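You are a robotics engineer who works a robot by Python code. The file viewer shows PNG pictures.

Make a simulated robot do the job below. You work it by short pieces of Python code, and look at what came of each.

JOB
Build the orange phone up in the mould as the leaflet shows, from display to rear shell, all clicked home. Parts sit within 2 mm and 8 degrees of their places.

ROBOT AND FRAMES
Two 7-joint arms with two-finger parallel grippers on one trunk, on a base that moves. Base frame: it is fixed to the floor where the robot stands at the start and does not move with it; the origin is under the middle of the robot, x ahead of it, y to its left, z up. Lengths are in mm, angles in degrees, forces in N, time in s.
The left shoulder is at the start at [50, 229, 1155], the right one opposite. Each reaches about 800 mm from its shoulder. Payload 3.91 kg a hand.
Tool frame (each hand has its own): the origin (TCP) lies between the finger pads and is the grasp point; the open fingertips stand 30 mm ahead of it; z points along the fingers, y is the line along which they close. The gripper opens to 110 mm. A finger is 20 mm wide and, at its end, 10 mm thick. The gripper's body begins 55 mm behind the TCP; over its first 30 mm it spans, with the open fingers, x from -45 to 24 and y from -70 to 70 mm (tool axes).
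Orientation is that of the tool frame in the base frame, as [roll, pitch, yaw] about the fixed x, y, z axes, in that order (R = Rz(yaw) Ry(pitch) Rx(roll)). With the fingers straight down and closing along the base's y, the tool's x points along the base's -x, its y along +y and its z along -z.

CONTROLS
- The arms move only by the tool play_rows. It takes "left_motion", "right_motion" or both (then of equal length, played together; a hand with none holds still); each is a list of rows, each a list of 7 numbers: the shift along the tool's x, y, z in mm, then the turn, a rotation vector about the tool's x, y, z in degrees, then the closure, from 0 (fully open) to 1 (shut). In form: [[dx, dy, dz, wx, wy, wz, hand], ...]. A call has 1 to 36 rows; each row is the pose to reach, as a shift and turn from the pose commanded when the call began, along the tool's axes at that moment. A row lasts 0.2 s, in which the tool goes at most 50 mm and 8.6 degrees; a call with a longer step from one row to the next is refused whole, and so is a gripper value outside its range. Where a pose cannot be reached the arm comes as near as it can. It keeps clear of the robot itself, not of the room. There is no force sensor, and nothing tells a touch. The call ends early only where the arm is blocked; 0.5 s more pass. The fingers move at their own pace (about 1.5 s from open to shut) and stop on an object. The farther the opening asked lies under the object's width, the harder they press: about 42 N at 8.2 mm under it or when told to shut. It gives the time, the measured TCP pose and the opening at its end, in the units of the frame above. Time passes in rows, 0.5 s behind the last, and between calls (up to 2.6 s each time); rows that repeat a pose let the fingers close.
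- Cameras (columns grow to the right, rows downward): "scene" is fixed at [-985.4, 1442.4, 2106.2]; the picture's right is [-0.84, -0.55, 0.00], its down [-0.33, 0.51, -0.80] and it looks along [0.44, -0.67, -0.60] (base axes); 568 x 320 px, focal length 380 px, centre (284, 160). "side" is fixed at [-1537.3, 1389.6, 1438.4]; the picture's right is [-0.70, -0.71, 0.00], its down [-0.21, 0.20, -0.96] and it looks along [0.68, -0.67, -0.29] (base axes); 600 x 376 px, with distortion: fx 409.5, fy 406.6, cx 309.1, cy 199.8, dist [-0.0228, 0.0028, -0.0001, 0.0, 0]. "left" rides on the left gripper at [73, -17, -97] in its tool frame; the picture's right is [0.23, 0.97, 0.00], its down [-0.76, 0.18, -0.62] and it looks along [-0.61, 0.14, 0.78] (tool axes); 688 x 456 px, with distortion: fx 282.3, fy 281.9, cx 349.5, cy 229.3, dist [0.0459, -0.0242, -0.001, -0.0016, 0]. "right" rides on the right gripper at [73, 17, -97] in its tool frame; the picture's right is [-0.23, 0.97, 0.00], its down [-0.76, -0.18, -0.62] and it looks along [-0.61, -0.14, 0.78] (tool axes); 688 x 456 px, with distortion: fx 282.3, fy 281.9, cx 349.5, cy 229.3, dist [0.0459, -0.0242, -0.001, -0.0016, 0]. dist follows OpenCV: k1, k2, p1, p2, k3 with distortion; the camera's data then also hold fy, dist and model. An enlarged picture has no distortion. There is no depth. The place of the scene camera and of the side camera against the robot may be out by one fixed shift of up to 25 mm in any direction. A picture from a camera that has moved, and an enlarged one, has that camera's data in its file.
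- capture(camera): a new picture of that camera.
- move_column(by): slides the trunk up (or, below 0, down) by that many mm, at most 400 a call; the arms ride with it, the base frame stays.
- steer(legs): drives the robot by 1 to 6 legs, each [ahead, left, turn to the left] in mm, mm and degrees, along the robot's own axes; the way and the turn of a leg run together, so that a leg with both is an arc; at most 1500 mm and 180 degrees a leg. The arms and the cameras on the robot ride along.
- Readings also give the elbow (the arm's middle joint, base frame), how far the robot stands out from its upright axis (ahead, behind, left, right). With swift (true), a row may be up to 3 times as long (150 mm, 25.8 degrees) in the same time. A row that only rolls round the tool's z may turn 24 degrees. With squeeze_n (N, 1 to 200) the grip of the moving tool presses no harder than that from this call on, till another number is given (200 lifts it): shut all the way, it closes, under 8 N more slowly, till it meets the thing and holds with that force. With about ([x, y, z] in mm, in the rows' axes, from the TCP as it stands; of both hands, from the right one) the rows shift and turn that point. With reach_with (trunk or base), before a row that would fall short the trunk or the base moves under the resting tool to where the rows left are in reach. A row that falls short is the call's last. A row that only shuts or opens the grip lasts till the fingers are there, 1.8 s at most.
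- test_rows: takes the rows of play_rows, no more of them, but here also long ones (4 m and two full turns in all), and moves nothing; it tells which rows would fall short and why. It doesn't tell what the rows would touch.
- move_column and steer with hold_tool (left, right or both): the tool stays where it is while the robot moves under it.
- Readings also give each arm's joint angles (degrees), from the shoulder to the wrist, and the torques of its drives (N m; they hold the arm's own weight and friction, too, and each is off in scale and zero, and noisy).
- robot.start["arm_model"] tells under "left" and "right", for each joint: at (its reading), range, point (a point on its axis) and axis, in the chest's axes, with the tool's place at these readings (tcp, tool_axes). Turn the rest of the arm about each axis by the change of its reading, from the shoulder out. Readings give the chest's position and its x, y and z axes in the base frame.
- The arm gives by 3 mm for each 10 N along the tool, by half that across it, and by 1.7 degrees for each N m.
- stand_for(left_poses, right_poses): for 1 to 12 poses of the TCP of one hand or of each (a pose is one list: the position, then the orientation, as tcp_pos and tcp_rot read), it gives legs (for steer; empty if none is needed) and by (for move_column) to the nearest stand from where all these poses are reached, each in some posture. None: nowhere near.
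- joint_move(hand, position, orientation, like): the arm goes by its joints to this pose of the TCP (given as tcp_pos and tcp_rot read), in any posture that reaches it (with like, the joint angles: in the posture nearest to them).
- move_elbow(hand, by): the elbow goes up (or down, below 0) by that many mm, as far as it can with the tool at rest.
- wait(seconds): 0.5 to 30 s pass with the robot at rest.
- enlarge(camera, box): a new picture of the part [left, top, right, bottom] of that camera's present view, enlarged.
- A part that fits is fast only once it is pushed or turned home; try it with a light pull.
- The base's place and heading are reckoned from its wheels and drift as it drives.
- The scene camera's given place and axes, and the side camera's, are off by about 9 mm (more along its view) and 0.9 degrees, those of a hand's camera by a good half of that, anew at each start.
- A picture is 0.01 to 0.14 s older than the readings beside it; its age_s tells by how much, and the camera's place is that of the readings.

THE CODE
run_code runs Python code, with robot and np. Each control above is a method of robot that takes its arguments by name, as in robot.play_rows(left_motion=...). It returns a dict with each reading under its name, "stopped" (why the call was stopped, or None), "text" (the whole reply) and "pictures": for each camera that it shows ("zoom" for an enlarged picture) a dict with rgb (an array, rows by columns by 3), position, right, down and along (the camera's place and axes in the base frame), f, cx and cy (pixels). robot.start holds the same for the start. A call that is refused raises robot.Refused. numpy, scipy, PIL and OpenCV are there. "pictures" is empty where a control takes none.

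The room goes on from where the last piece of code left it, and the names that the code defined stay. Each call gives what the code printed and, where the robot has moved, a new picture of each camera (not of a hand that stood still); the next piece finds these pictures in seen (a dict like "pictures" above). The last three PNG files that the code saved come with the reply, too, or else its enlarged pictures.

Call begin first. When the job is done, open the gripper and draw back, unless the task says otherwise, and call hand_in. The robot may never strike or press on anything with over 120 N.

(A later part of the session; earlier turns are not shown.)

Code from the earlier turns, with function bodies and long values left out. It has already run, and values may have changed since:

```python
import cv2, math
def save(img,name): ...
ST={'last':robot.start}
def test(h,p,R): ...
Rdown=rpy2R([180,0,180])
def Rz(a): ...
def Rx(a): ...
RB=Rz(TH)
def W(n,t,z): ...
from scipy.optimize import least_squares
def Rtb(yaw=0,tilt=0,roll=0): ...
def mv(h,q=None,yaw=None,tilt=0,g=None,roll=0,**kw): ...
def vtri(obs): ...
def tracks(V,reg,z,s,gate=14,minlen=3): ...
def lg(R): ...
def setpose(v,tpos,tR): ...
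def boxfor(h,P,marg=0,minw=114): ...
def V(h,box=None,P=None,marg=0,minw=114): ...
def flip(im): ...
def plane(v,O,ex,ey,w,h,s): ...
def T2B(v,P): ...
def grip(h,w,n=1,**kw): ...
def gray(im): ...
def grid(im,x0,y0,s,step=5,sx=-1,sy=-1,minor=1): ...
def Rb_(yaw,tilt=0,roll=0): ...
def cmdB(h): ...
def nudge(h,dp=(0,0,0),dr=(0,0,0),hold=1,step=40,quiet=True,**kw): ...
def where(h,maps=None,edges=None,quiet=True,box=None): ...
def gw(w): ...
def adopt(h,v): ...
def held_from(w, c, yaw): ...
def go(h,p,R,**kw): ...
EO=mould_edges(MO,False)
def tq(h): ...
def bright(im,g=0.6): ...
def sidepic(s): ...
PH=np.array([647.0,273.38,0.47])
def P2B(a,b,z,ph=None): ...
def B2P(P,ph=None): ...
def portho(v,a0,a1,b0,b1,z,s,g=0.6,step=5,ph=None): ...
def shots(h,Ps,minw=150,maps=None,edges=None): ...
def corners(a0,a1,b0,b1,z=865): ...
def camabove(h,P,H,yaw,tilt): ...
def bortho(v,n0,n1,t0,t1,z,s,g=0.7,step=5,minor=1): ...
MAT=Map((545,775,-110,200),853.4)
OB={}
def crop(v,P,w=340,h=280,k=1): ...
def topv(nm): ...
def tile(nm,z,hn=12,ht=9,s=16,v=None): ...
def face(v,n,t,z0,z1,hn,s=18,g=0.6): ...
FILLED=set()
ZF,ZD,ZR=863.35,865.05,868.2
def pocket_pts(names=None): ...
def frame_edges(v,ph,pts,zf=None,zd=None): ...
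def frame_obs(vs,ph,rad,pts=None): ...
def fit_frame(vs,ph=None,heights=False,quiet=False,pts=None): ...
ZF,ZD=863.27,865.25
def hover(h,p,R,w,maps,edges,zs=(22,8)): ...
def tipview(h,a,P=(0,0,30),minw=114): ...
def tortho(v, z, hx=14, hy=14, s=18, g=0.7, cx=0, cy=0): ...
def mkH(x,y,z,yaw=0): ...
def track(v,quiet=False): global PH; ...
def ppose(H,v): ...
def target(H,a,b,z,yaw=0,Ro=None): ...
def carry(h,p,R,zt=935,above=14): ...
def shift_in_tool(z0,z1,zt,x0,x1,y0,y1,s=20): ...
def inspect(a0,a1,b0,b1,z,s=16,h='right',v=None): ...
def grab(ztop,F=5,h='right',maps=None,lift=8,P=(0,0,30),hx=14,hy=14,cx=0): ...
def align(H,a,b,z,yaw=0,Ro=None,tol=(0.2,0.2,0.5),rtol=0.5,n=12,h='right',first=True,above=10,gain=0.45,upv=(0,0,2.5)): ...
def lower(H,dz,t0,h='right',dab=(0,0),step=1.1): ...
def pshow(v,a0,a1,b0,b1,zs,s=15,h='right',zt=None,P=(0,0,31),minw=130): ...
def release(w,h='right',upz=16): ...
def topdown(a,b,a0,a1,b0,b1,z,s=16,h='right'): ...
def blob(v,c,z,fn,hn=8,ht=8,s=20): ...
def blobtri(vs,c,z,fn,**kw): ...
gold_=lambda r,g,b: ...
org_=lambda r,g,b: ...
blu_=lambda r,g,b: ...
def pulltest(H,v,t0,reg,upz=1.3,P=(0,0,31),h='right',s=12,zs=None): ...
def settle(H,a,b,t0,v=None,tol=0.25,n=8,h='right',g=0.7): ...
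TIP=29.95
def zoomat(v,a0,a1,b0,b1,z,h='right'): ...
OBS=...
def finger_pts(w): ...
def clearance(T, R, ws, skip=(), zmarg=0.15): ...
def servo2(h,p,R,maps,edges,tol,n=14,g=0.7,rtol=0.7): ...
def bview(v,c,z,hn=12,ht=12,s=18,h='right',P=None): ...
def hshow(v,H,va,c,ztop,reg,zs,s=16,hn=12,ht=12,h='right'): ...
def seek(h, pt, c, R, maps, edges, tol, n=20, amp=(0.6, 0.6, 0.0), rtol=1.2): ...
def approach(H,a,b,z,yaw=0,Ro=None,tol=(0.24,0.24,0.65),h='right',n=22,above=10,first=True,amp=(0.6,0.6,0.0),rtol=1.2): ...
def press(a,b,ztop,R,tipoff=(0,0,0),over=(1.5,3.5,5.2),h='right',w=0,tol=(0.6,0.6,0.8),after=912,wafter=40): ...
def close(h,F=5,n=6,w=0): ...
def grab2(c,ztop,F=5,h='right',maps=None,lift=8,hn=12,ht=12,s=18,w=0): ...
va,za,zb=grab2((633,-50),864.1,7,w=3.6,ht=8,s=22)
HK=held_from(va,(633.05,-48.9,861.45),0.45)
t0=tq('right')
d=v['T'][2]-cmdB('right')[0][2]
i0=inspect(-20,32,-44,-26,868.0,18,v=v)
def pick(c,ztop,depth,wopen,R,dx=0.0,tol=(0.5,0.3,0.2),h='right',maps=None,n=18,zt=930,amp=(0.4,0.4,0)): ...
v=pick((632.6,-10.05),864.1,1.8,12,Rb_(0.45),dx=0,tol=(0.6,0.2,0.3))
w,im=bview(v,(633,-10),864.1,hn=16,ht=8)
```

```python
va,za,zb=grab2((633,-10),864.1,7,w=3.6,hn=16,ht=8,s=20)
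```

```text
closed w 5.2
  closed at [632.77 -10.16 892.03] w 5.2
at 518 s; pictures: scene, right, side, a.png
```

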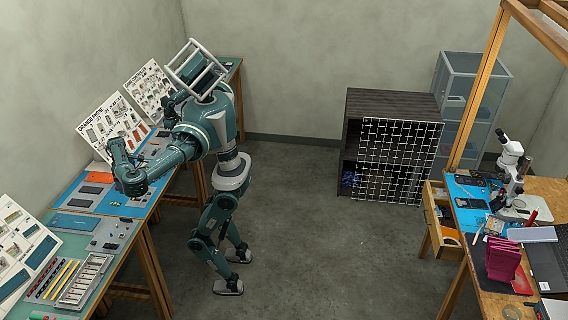

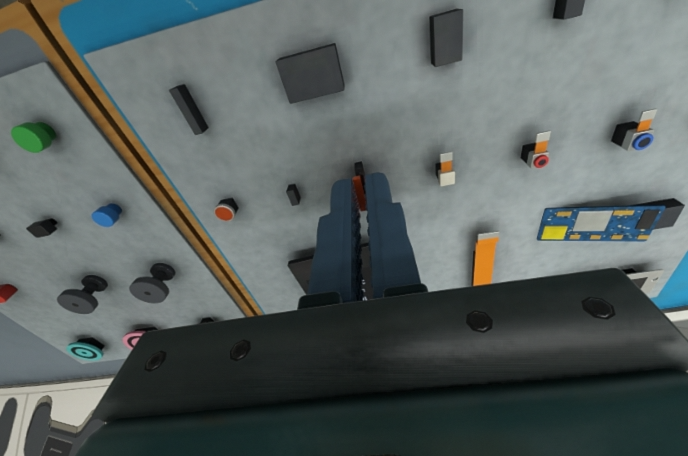

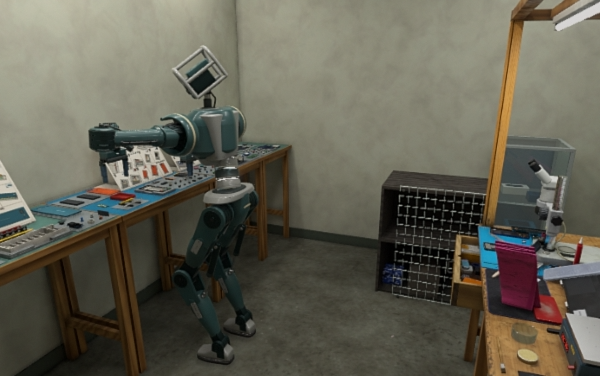

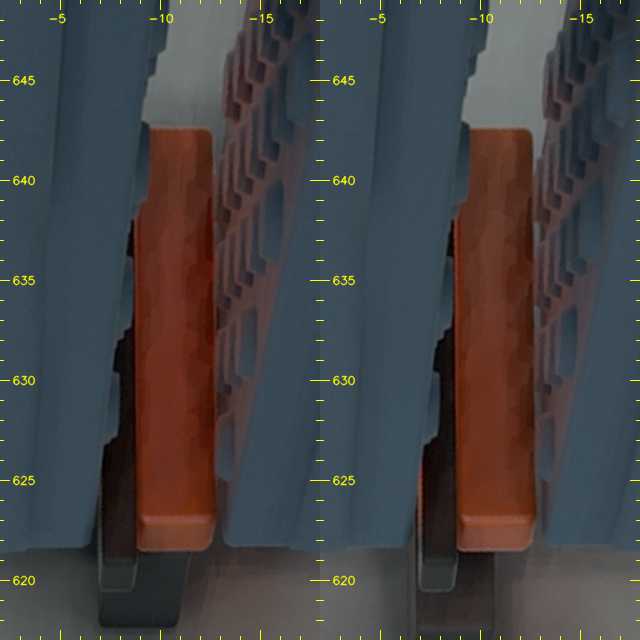

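```python
HV=held_from(va,(632.6,-8.78,861.45),0.45); print(HV[0])
v,ok=approach(HV,18.3,-34.35,869.2,tol=(0.22,0.28,0.6)); t0=tq('right')
if ok:
    v=lower(HV,ppose(HV,v)[0][2]-867.2,t0); track(v); print(ppose(HV,v))
w=hshow(v,HV,va,(633,-10),864.1,(2,36,-44,-26),[ZR],s=18,ht=8)
```

```text
[ 0.16  1.31 30.58]
  frame [646.69 273.53   0.39] n 124 med 0.019
  aligned 5 [ 18.33 -34.48 869.51] [ 0.55 -0.33  0.14] PH [646.69 273.53   0.41]
  lowered [ 18.43 -34.53 866.68] [ 0.52 -0.34  0.1 ] F [-0.11 -0.5   0.58]
  frame [646.68 273.54   0.41] n 117 med 0.019
(array([ 18.43, -34.55, 866.68]), array([ 0.52, -0.34,  0.09]))
at 528 s; pictures: scene, right, side, a.png
```

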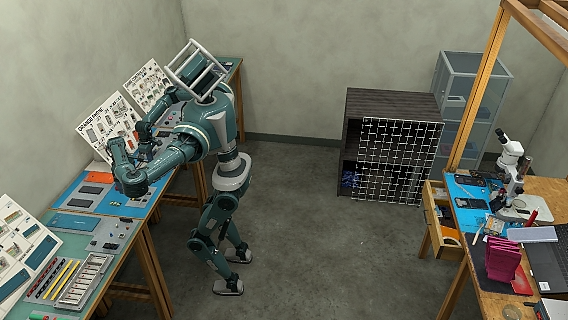

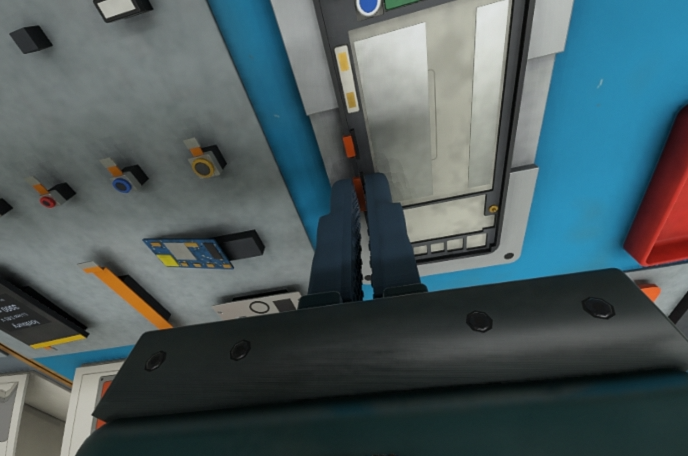

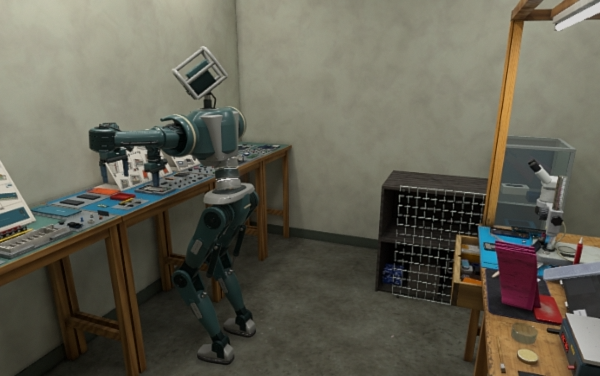

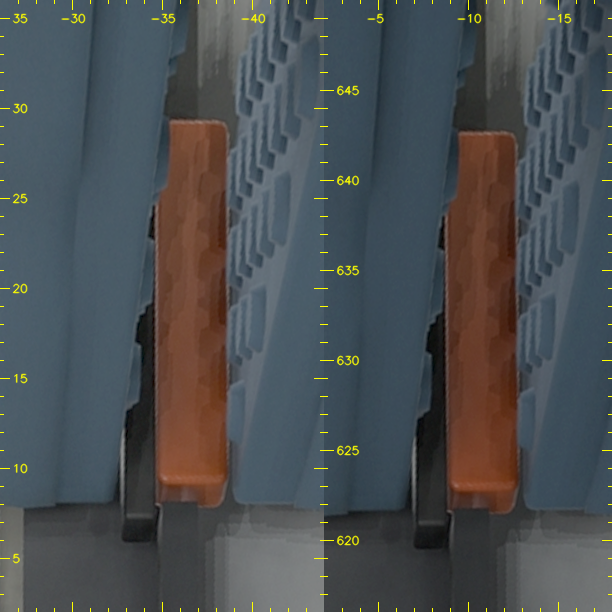

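```python
close('right',16,n=3)
v=lower(HV,1.6,t0); track(v); print(ppose(HV,v))
if abs(ppose(HV,v)[0][1]+34.45)<0.45:
    v=lower(HV,2.0,t0); v=lower(HV,1.8,t0); track(v); print(ppose(HV,v))
    v=pulltest(HV,v,t0,(-6,34,-44,-24),P=(5,0,30),s=16,upz=1.0)
```

```text
closed w 5.0
  lowered [ 18.48 -34.62 865.6 ] [ 0.52 -0.35  0.08] F [ 0.16 -0.13 -0.33]
  frame [646.68 273.53   0.4 ] n 119 med 0.020
(array([ 18.5, -34.6, 865.6]), array([ 0.52, -0.35,  0.1 ]))
  lowered [ 18.37 -34.45 865.39] [ 0.53 -0.38  0.12] F [-0.48 -0.83  3.92]
  lowered [ 18.41 -34.39 865.3 ] [ 0.52 -0.44  0.11] F [-0.99 -1.75  8.29]
  frame [646.66 273.58   0.41] n 117 med 0.022
(array([ 18.42, -34.44, 865.3 ]), array([ 0.52, -0.44,  0.11]))
  pulled [ 18.12 -34.41 866.26] rise 0.96 F [ 0.46  0.74 -2.52] w 5.0
at 532 s; pictures: scene, side, a.png
```

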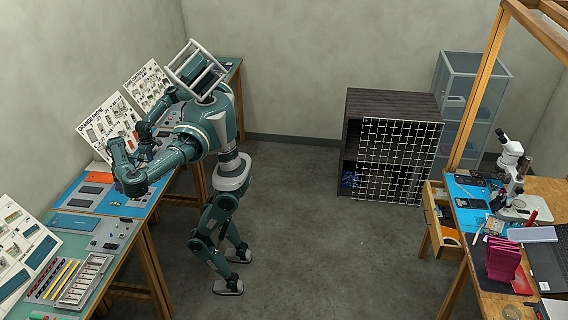

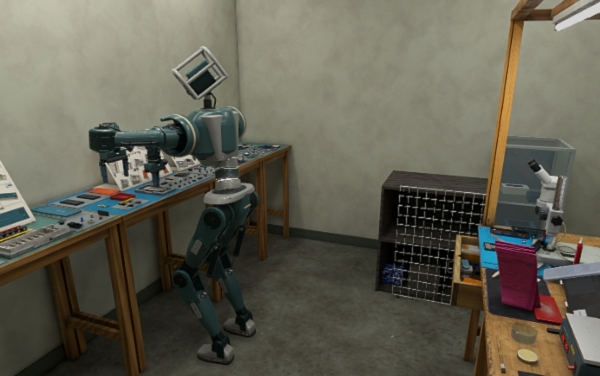

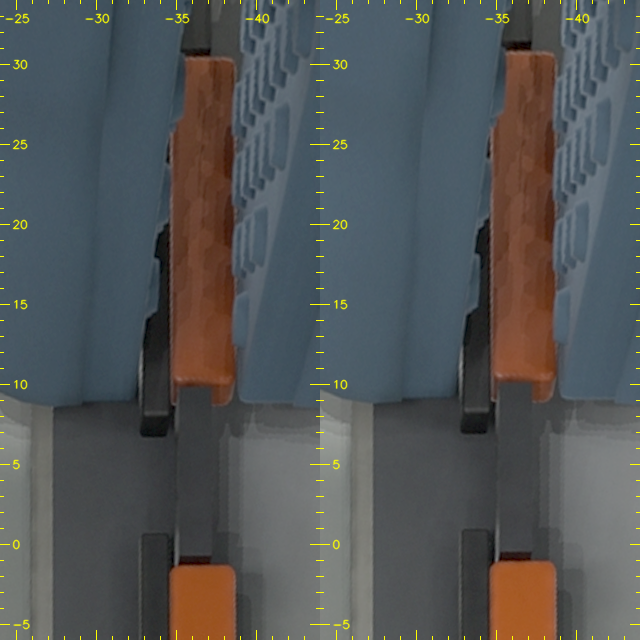

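```python
nudge('right',(0,0,-1.1),step=1.3); release(11,upz=16); OBS['vol']=(6.3,30.3,-38.6,-32.7,868.0)
v=where('right',[MAT],EO); track(v); adopt('right',v); grip('right',30,1)
i0=inspect(-20,34,-44,-26,868.0,18,v=v)
wht_=lambda r,g,b:(r>135)&(g>135)
print(blobtri([topv('ear'),OB['ear']],(573.5,168.2),864.9,lambda r,g,b:(r>1.25*np.median(r))&(g>0.8*np.percentile(g,95)),hn=4,ht=8))
v=pick((573.5,168.25),864.9,1.0,21,Rb_(0.45),dx=-5.5,tol=(0.4,0.25,0.15))
w,im=bview(v,(574,168),864.95,hn=10,ht=13); save(im,'b.png'); save(i0.transpose(1,0,2)[::-1],'a.png')
```

```text
frame [646.85 273.54   0.37] n 119 med 0.019
(array([573.33, 168.33, 864.76]), array([0.03, 0.03]))
  hover [567.98 168.46 899.65] e [ 0.02 -0.41  0.2 ] [-0.29  0.03 -0.03] w 20.8
  at 1 [568.35 167.8  893.95] e [-0.37  0.17 -0.1 ] [-0.19  0.03  0.07] depth 0.90
at 541 s; pictures: scene, right, side, b.png, a.png
```

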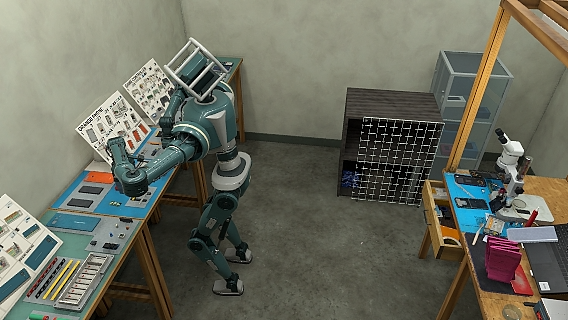

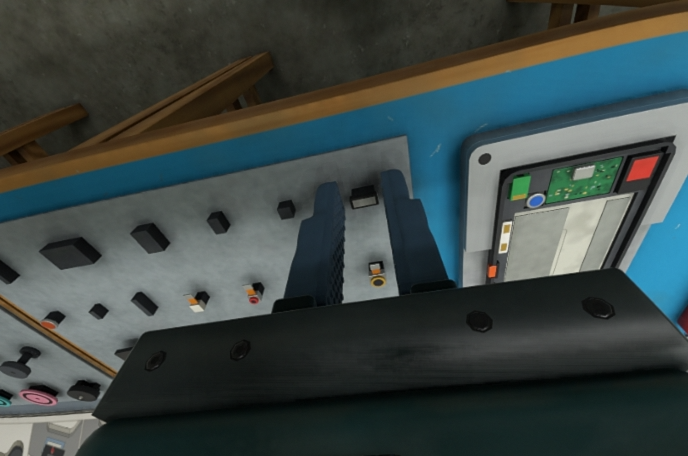

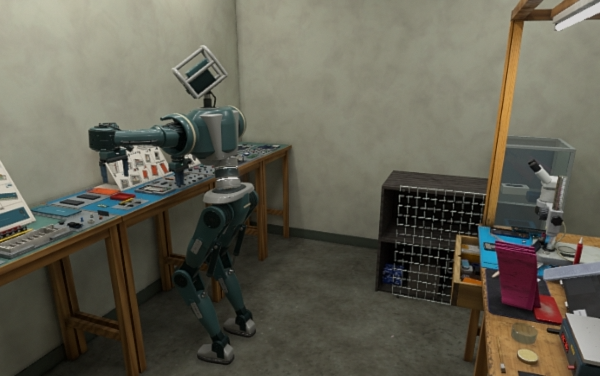

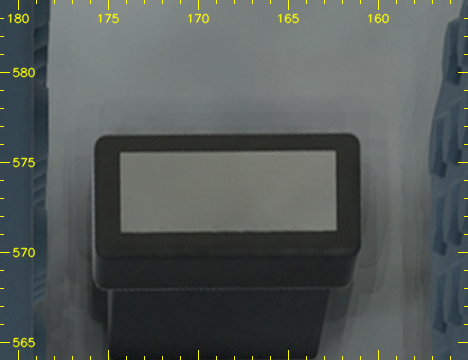

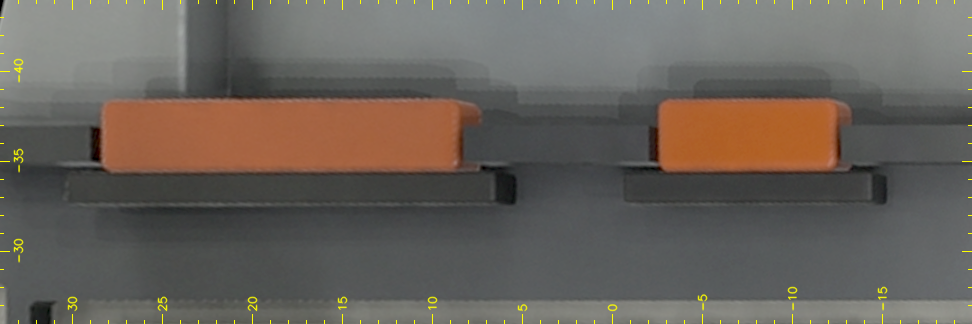

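```python
va,za,zb=grab2((574,168),864.95,5,hn=10,ht=12,s=20)
```

```text
closed w 14.8
  closed at [568.17 167.92 894.16] w 14.8
at 544 s; pictures: scene, right, side, a.png
```

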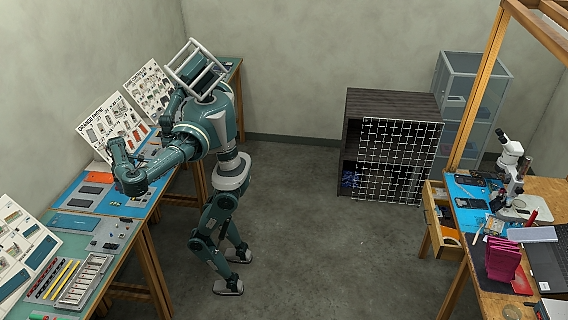

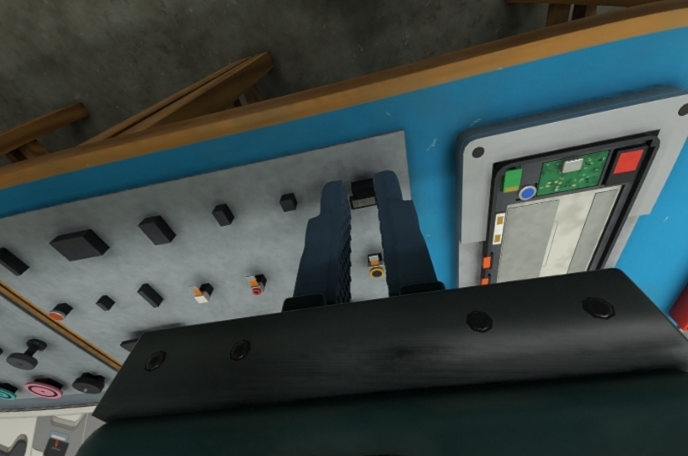

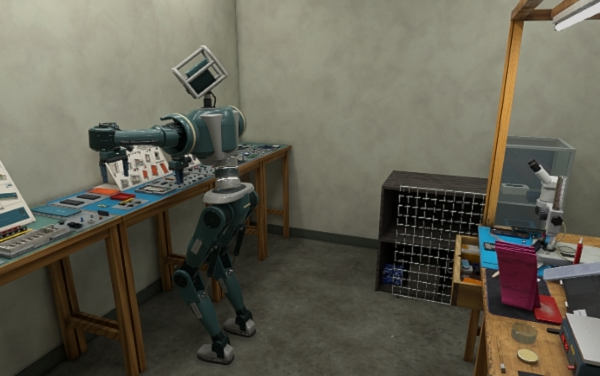

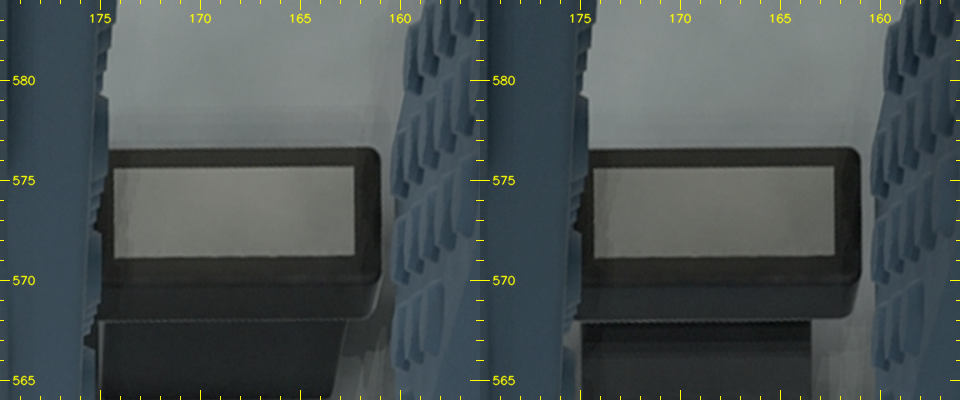

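```python
HEa=held_from(va,(573.37,168.3,861.4),0.45); print(HEa[0])
v,ok=approach(HEa,70.25,-24.0,866.9,Ro=Rx(-6),tol=(0.2,0.25,0.6)); t0=tq('right')
if ok:
    v=lower(HEa,ppose(HEa,v)[0][2]-865.0,t0); track(v); print(ppose(HEa,v))
w=hshow(v,HEa,va,(573,168),864.95,(60,80,-38,-12),[ZD],s=20,ht=12)
```

```text
[-5.18  0.18 32.76]
  frame [646.83 273.55   0.38] n 100 med 0.028
  aligned 14 [ 70.17 -23.83 866.86] [-6.2   0.21 -0.02] PH [646.85 273.49   0.34]
  lowered [ 70.11 -23.74 864.81] [-6.18  0.25 -0.06] F [0.14 0.14 0.7 ]
  frame [646.81 273.53   0.36] n 97 med 0.022
(array([ 70.14, -23.8 , 864.81]), array([-6.18,  0.25, -0.08]))
at 557 s; pictures: scene, right, side, a.png
```

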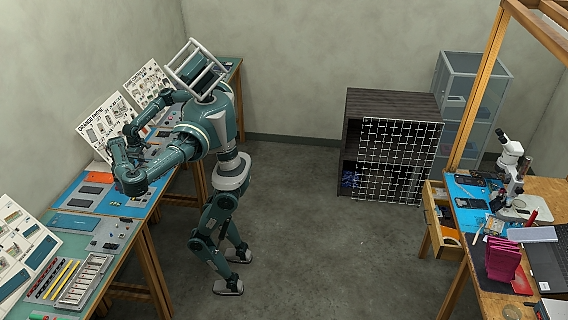

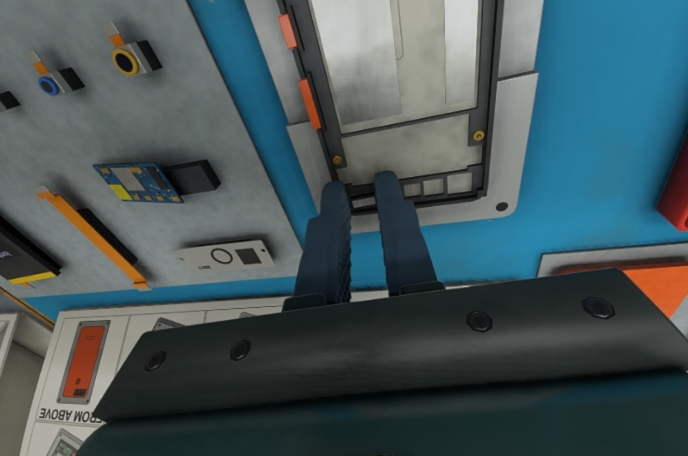

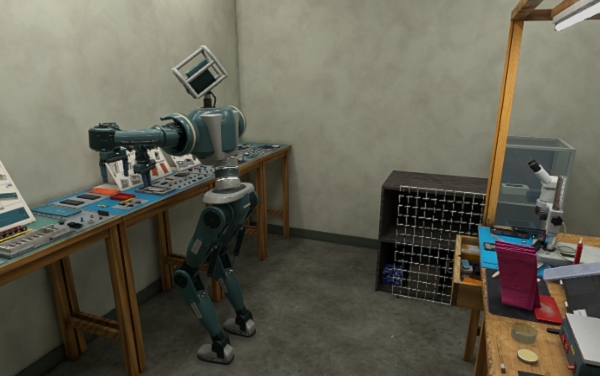

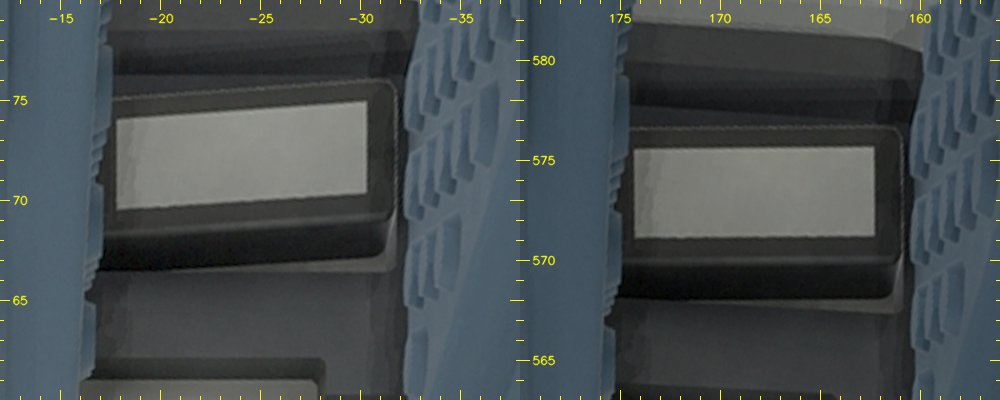

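```python
release(19,upz=14); FILLED.add('ear')
v=where('right',[MAT],EO); adopt('right',v)
go('right',P2B(64.4,-21,910),Rb_(PH[2]),g=gw(40),hold=2,quiet=True)
v=where('right',[MAT],EO); track(v); adopt('right',v)
i0=inspect(60,80,-38,-10,866.85,20,v=v); save(i0,'a.png')
```

```text
frame [646.82 273.55   0.37] n 94 med 0.024
at 560 s; pictures: scene, right, side, a.png
```

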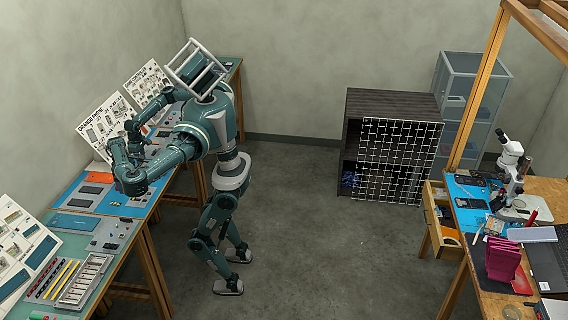

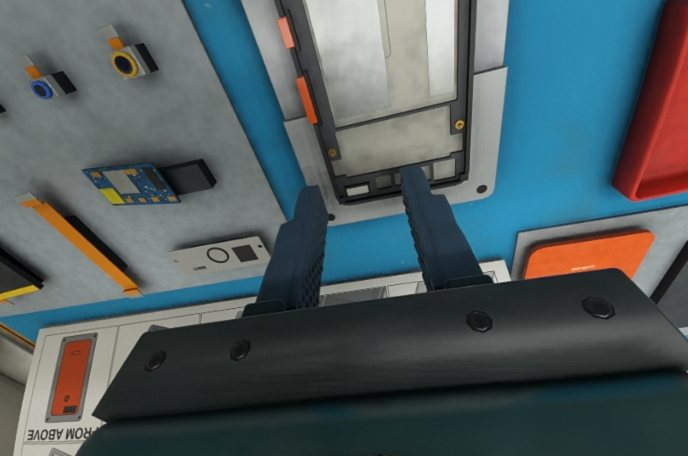

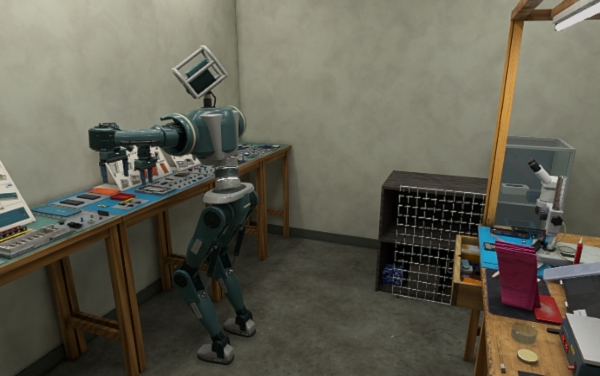

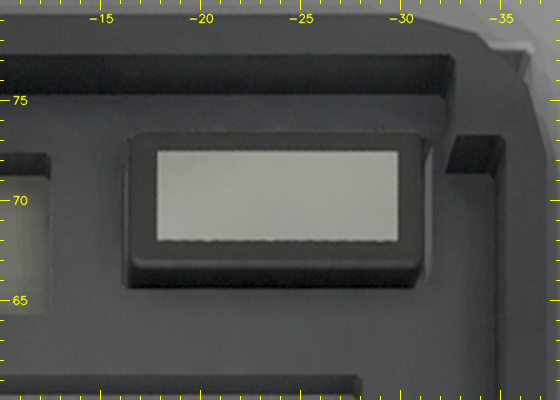

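```python
v=press(64.0,-20.6,866.8,Rb_(PH[2]),after=910,tol=(0.5,0.5,0.8))
i1=inspect(60,80,-38,-10,866.85,20,v=v); save(np.hstack([i0,i1]),'a.png'); OBS['ear']=(66.75,73.75,-31.5,-16.5,866.85)
```

```text
press 1.5 [ 63.76 -20.5  866.54] F [ 0.25 -0.35  2.64]
  press 3.5 [ 63.86 -20.37 866.49] F [-0.09 -0.81  4.86]
  press 5.2 [ 64.03 -20.11 866.39] F [-0.53 -1.58  8.88]
  frame [646.95 273.86   0.48] n 94 med 0.027
at 569 s; pictures: scene, side, a.png
```

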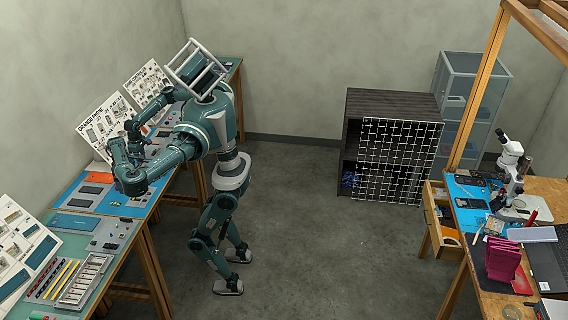

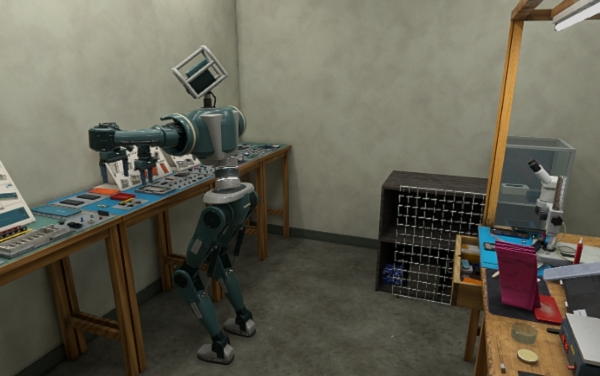

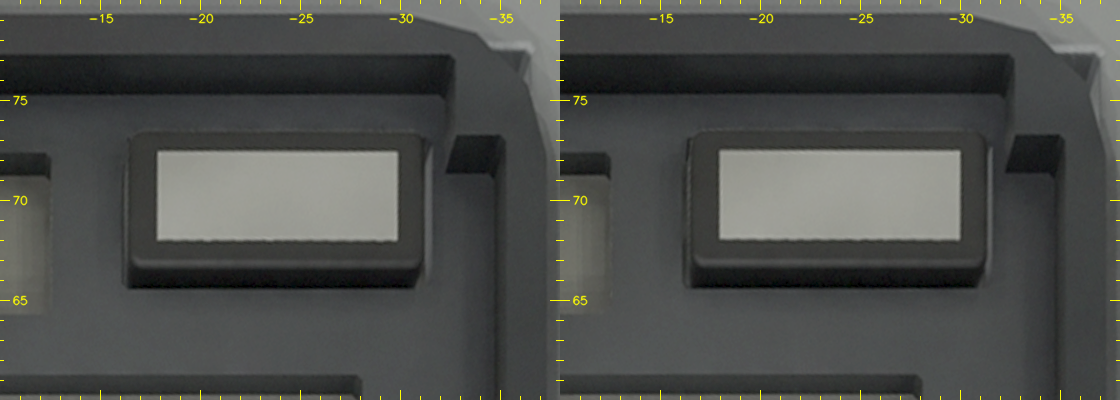

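```python
mv('right',(690,200,945),0,g=0,quiet=True)
MB=[]
cs=[(690+i*18,122+j*34,860) for i in (-1,1) for j in (-1,1)]
for q,y,t,ro in [(camabove('right',(680,122,860),165,13,-12),13,-12,0),((640,122,930),13,22,0),((690,150,935),-70,12,0),((700,85,935),25,5,18)]:
    p0=cmdB('right')[0]; mv('right',(p0[0],p0[1],955),quiet=True)
    print(q,test('right',W(*q),Rtb(y,t,ro))[:60]); mv('right',(q[0],q[1],955),y,t,roll=ro,quiet=True); mv('right',q,y,t,roll=ro,hold=1,quiet=True)
    a=where('right',[MAT],EO,quiet=False); MAT.add(a); w=V('right',P=cs); setpose(w,a['T'],a['TR']); MB.append(w)
save(np.vstack([np.hstack([bright(flip(w['rgb']),.7) for w in MB[i:i+2]]) for i in (0,2)]),'a.png')
```

```text
[736.45 122.76 914.71] every row is in reach
  loc T [734.95 122.95 915.1 ] d [-0.04 -1.01  0.27  0.    0.1  -0.05] sd [0.08 0.06 0.07] n 111 1 med 0.061
(640, 122, 930) every row is in reach
  loc T [639.79 123.67 930.22] d [ 0.12 -0.51 -0.38 -0.04  0.07 -0.05] sd [0.03 0.04 0.04] n 162 5 med 0.054
(690, 150, 935) every row is in reach
  loc T [688.76 150.26 934.43] d [-0.85 -0.74  0.17  0.05  0.17 -0.11] sd [0.03 0.03 0.04] n 238 0 med 0.069
(700, 85, 935) every row is in reach
  loc T [698.93  86.33 934.97] d [ 0.48 -0.1  -0.09 -0.06  0.01  0.01] sd [0.06 0.03 0.04] n 142 14 med 0.078
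at 584 s; pictures: scene, right, side, a.png
```

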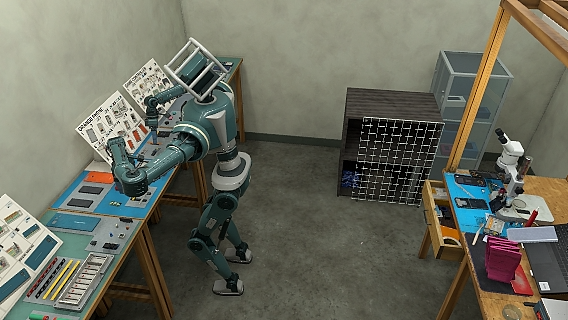

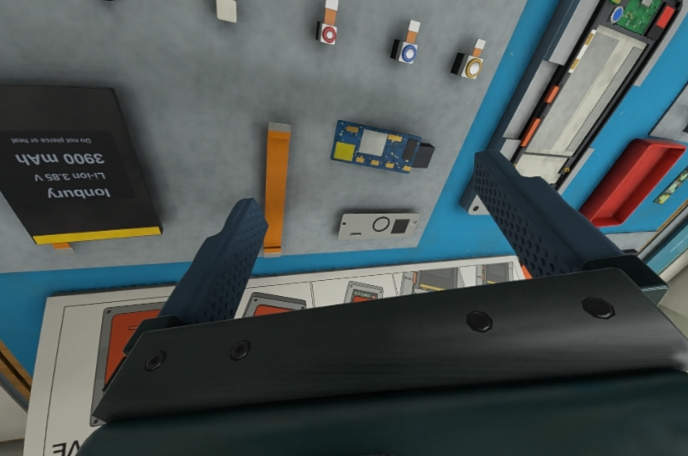

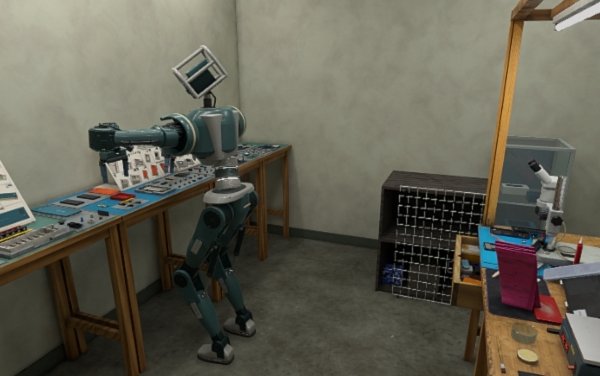

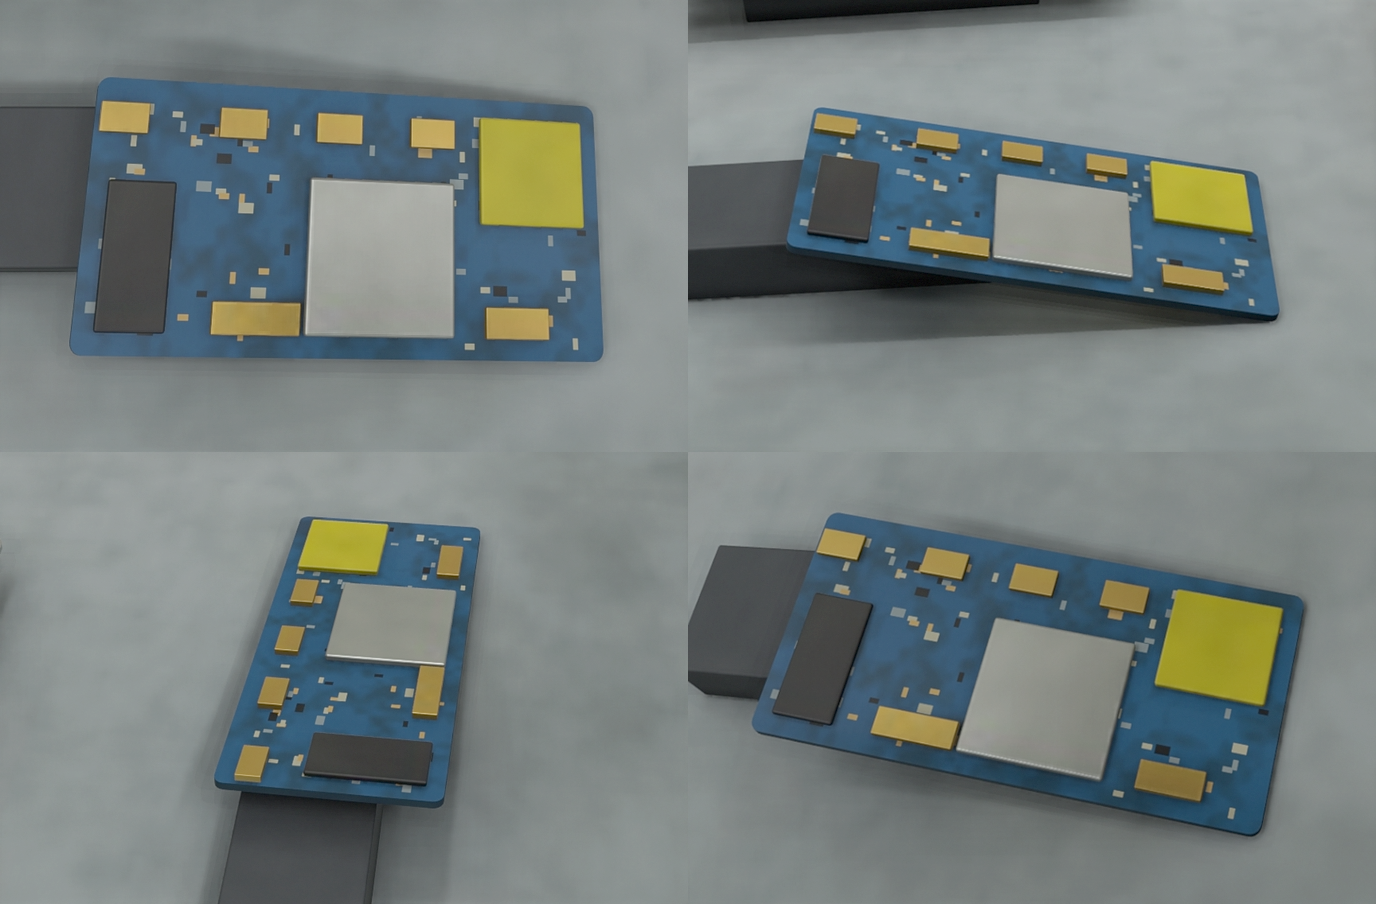

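```python
TM=tracks(MB,(668,712,88,156),860,12,gate=6,minlen=3); print(len(TM))
PM=np.array([vtri([(MB[i],uv) for i,uv in t])[0] for t in TM]); eM=np.array([vtri([(MB[i],uv) for i,uv in t])[1].max() for t in TM])
k=(eM<0.15)&(PM[:,2]>854.3)&(PM[:,1]<150); Q=PM[k]
s=least_squares(lambda x:x[0]+x[1]*(Q[:,0]-690)+x[2]*(Q[:,1]-122)-Q[:,2],[860,0,0.15],loss='cauchy',f_scale=0.1); x=s.x; print(x,k.sum(),np.sort(np.round(s.fun,2)))
nz=np.array([-x[1],-x[2],1]); nz/=np.linalg.norm(nz); O=np.array([690,122,x[0]])
ea=np.array([1.,0,0]); ea-=nz*(ea@nz); ea/=np.linalg.norm(ea); eb=np.cross(nz,ea); RM0=np.c_[ea,eb,nz]; print(lg(RM0))
def oortho(v,O,R,ha,hb,s=16,g=0.7,z=0): return grid(bright(plane(v,O+R@np.array([ha,hb,z]),-R[:,1],-R[:,0],2*hb,2*ha,s),g),hb,ha,s)
save(np.vstack([oortho(MB[i],O,RM0,20,34) for i in (0,1)]),'a.png')
```

```text
32
[861.35  -0.     0.25] 26 [-0.84 -0.8  -0.79 -0.09 -0.08 -0.06 -0.05 -0.04 -0.04 -0.03 -0.02 -0.01 -0.01  0.    0.    0.    0.    0.03  0.03  0.03  0.05  0.05  0.05  0.06  0.06  0.07]
[13.95  0.08  0.01]
at 584 s; pictures: a.png
```

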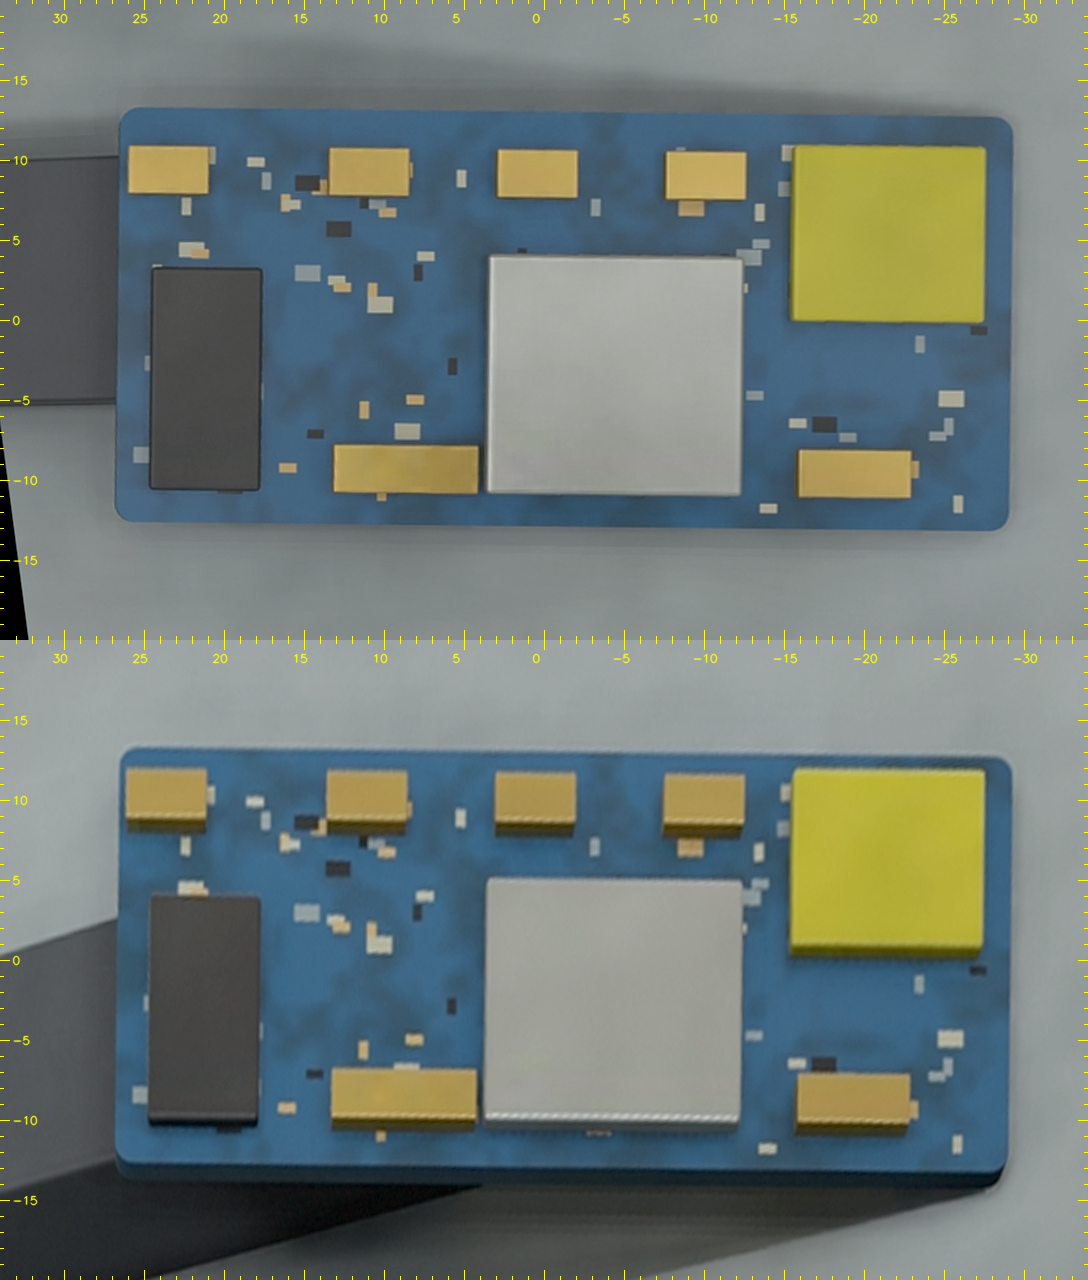

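```python
RM=RM0@Rz(-0.62); CM=O+RM0@np.array([0.05,-1.22,0]); print(CM)
Rp=RM@Rz(-90)@Rdown; g_=CM+RM@np.array([0,0,-1.3])
mv('right',(690,110,955),0,0,quiet=True); mv('right',(690,115,950),-90,0,quiet=True)
print(test('right',W(*(g_-Rp@[-6,0,TIP])),RB@Rp))
v=pick(g_[:2],g_[2]+1.3,1.3,32.5,Rp,dx=-6,tol=(0.25,0.5,0.22),zt=935)
def oview(v,C,R,ha,hb,s=14,h='right',z=0):
    w=V(h,P=[C+R@np.array([i*ha,j*hb,0]) for i in (-1,1) for j in (-1,1)]); setpose(w,v['T'],v['TR']); return w,oortho(w,C,R,ha,hb,s,z=z)
w,im=oview(v,CM,RM,18,32); save(im,'a.png'); print((CM-v['T'])@v['TR'])
```

```text
[690.05 120.82 861.06]
every row is in reach
  hover [690.13 120.26 896.01] e [-0.12 -0.52  0.3 ] [-0.09 -0.18  0.1 ] w 34.6
  at 10 [689.95 119.66 890.47] e [ 0.04  0.31 -0.15] [0.44 0.02 0.13] depth 1.15
[-5.74  0.19 28.86]
at 600 s; pictures: scene, right, side, a.png
```

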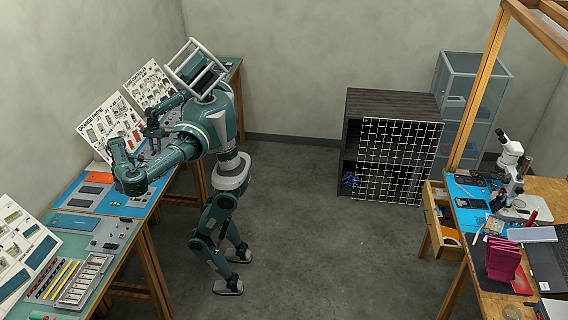

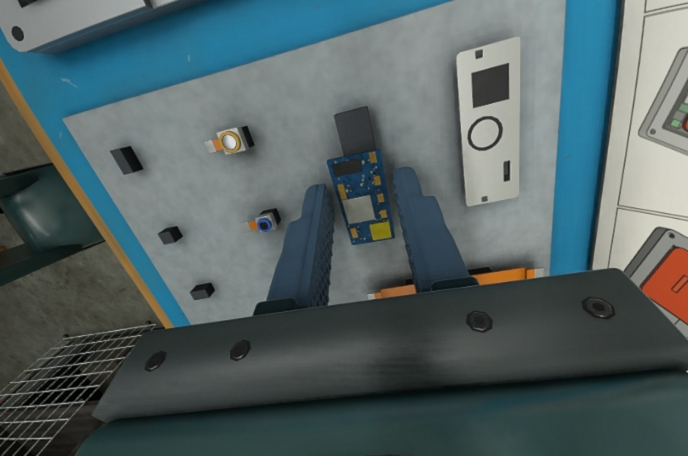

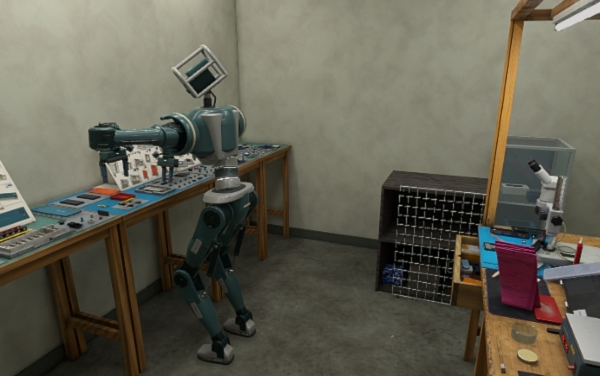

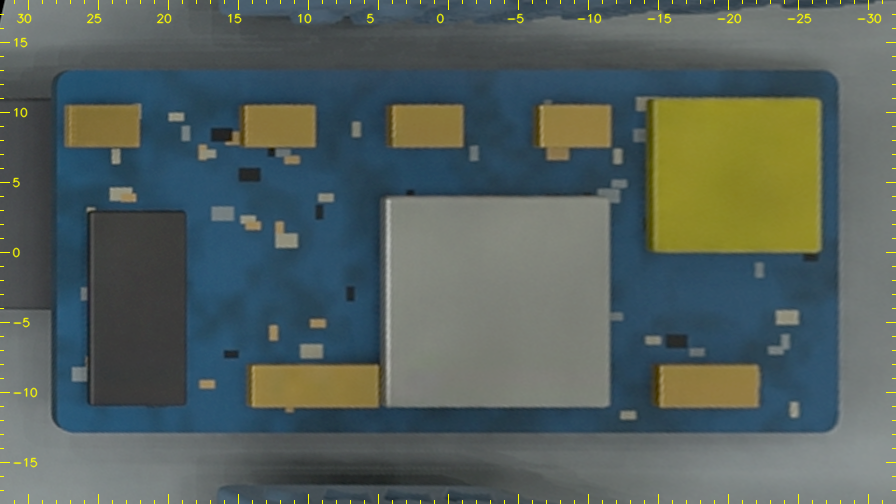

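```python
close('right',6); va=where('right',[MAT],[]); za,ia=oview(va,CM,RM,18,32)
box=boxfor('right',[CM+RM@np.array([i*18,j*32,0]) for i in (-1,1) for j in (-1,1)])
nudge('right',(0,0,10),step=2.5); zb=V('right',box); setpose(zb,va['T'],va['TR'])
print(va['T'],ST['last']['right_grip_width'])
save(np.vstack([ia,oortho(zb,CM,RM,18,32,14)]),'a.png')
def ecc(z0,z1,C,R,a0,a1,b0,b1,s=12):
    f=lambda v:gray(plane(v,C+R@np.array([a1,b1,0]),-R[:,1],-R[:,0],b1-b0,a1-a0,s))
    hp=lambda g:(lambda l:l-cv2.GaussianBlur(l,(0,0),2*s))(np.log(g+10))
    cc,M=cv2.findTransformECC(hp(f(z0)),hp(f(z1)),np.eye(2,3,dtype='f4'),cv2.MOTION_AFFINE,(3,60,1e-5))
    c=np.array([b1*s,a1*s,1]); d=(M@c-c[:2])/s
    return dict(da=-d[1].round(2),db=-d[0].round(2),yaw=np.degrees((M[0,1]-M[1,0])/2).round(2),sa=M[1,1].round(4),sb=M[0,0].round(4),cc=round(cc,2))
print(ecc(w,za,CM,RM,-11,10,-26,26),ecc(w,zb,CM,RM,-11,10,-26,26))
```

```text
closed w 25.7
[690.14 119.64 890.47] 25.7
{'da': np.float64(0.14), 'db': np.float64(-0.11), 'yaw': np.float32(-0.38), 'sa': np.float32(0.9989), 'sb': np.float32(1.0007), 'cc': 1.0} {'da': np.float64(0.14), 'db': np.float64(-0.11), 'yaw': np.float32(-0.37), 'sa': np.float32(0.999), 'sb': np.float32(1.0007), 'cc': 1.0}
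at 604 s; pictures: scene, right, side, a.png
```

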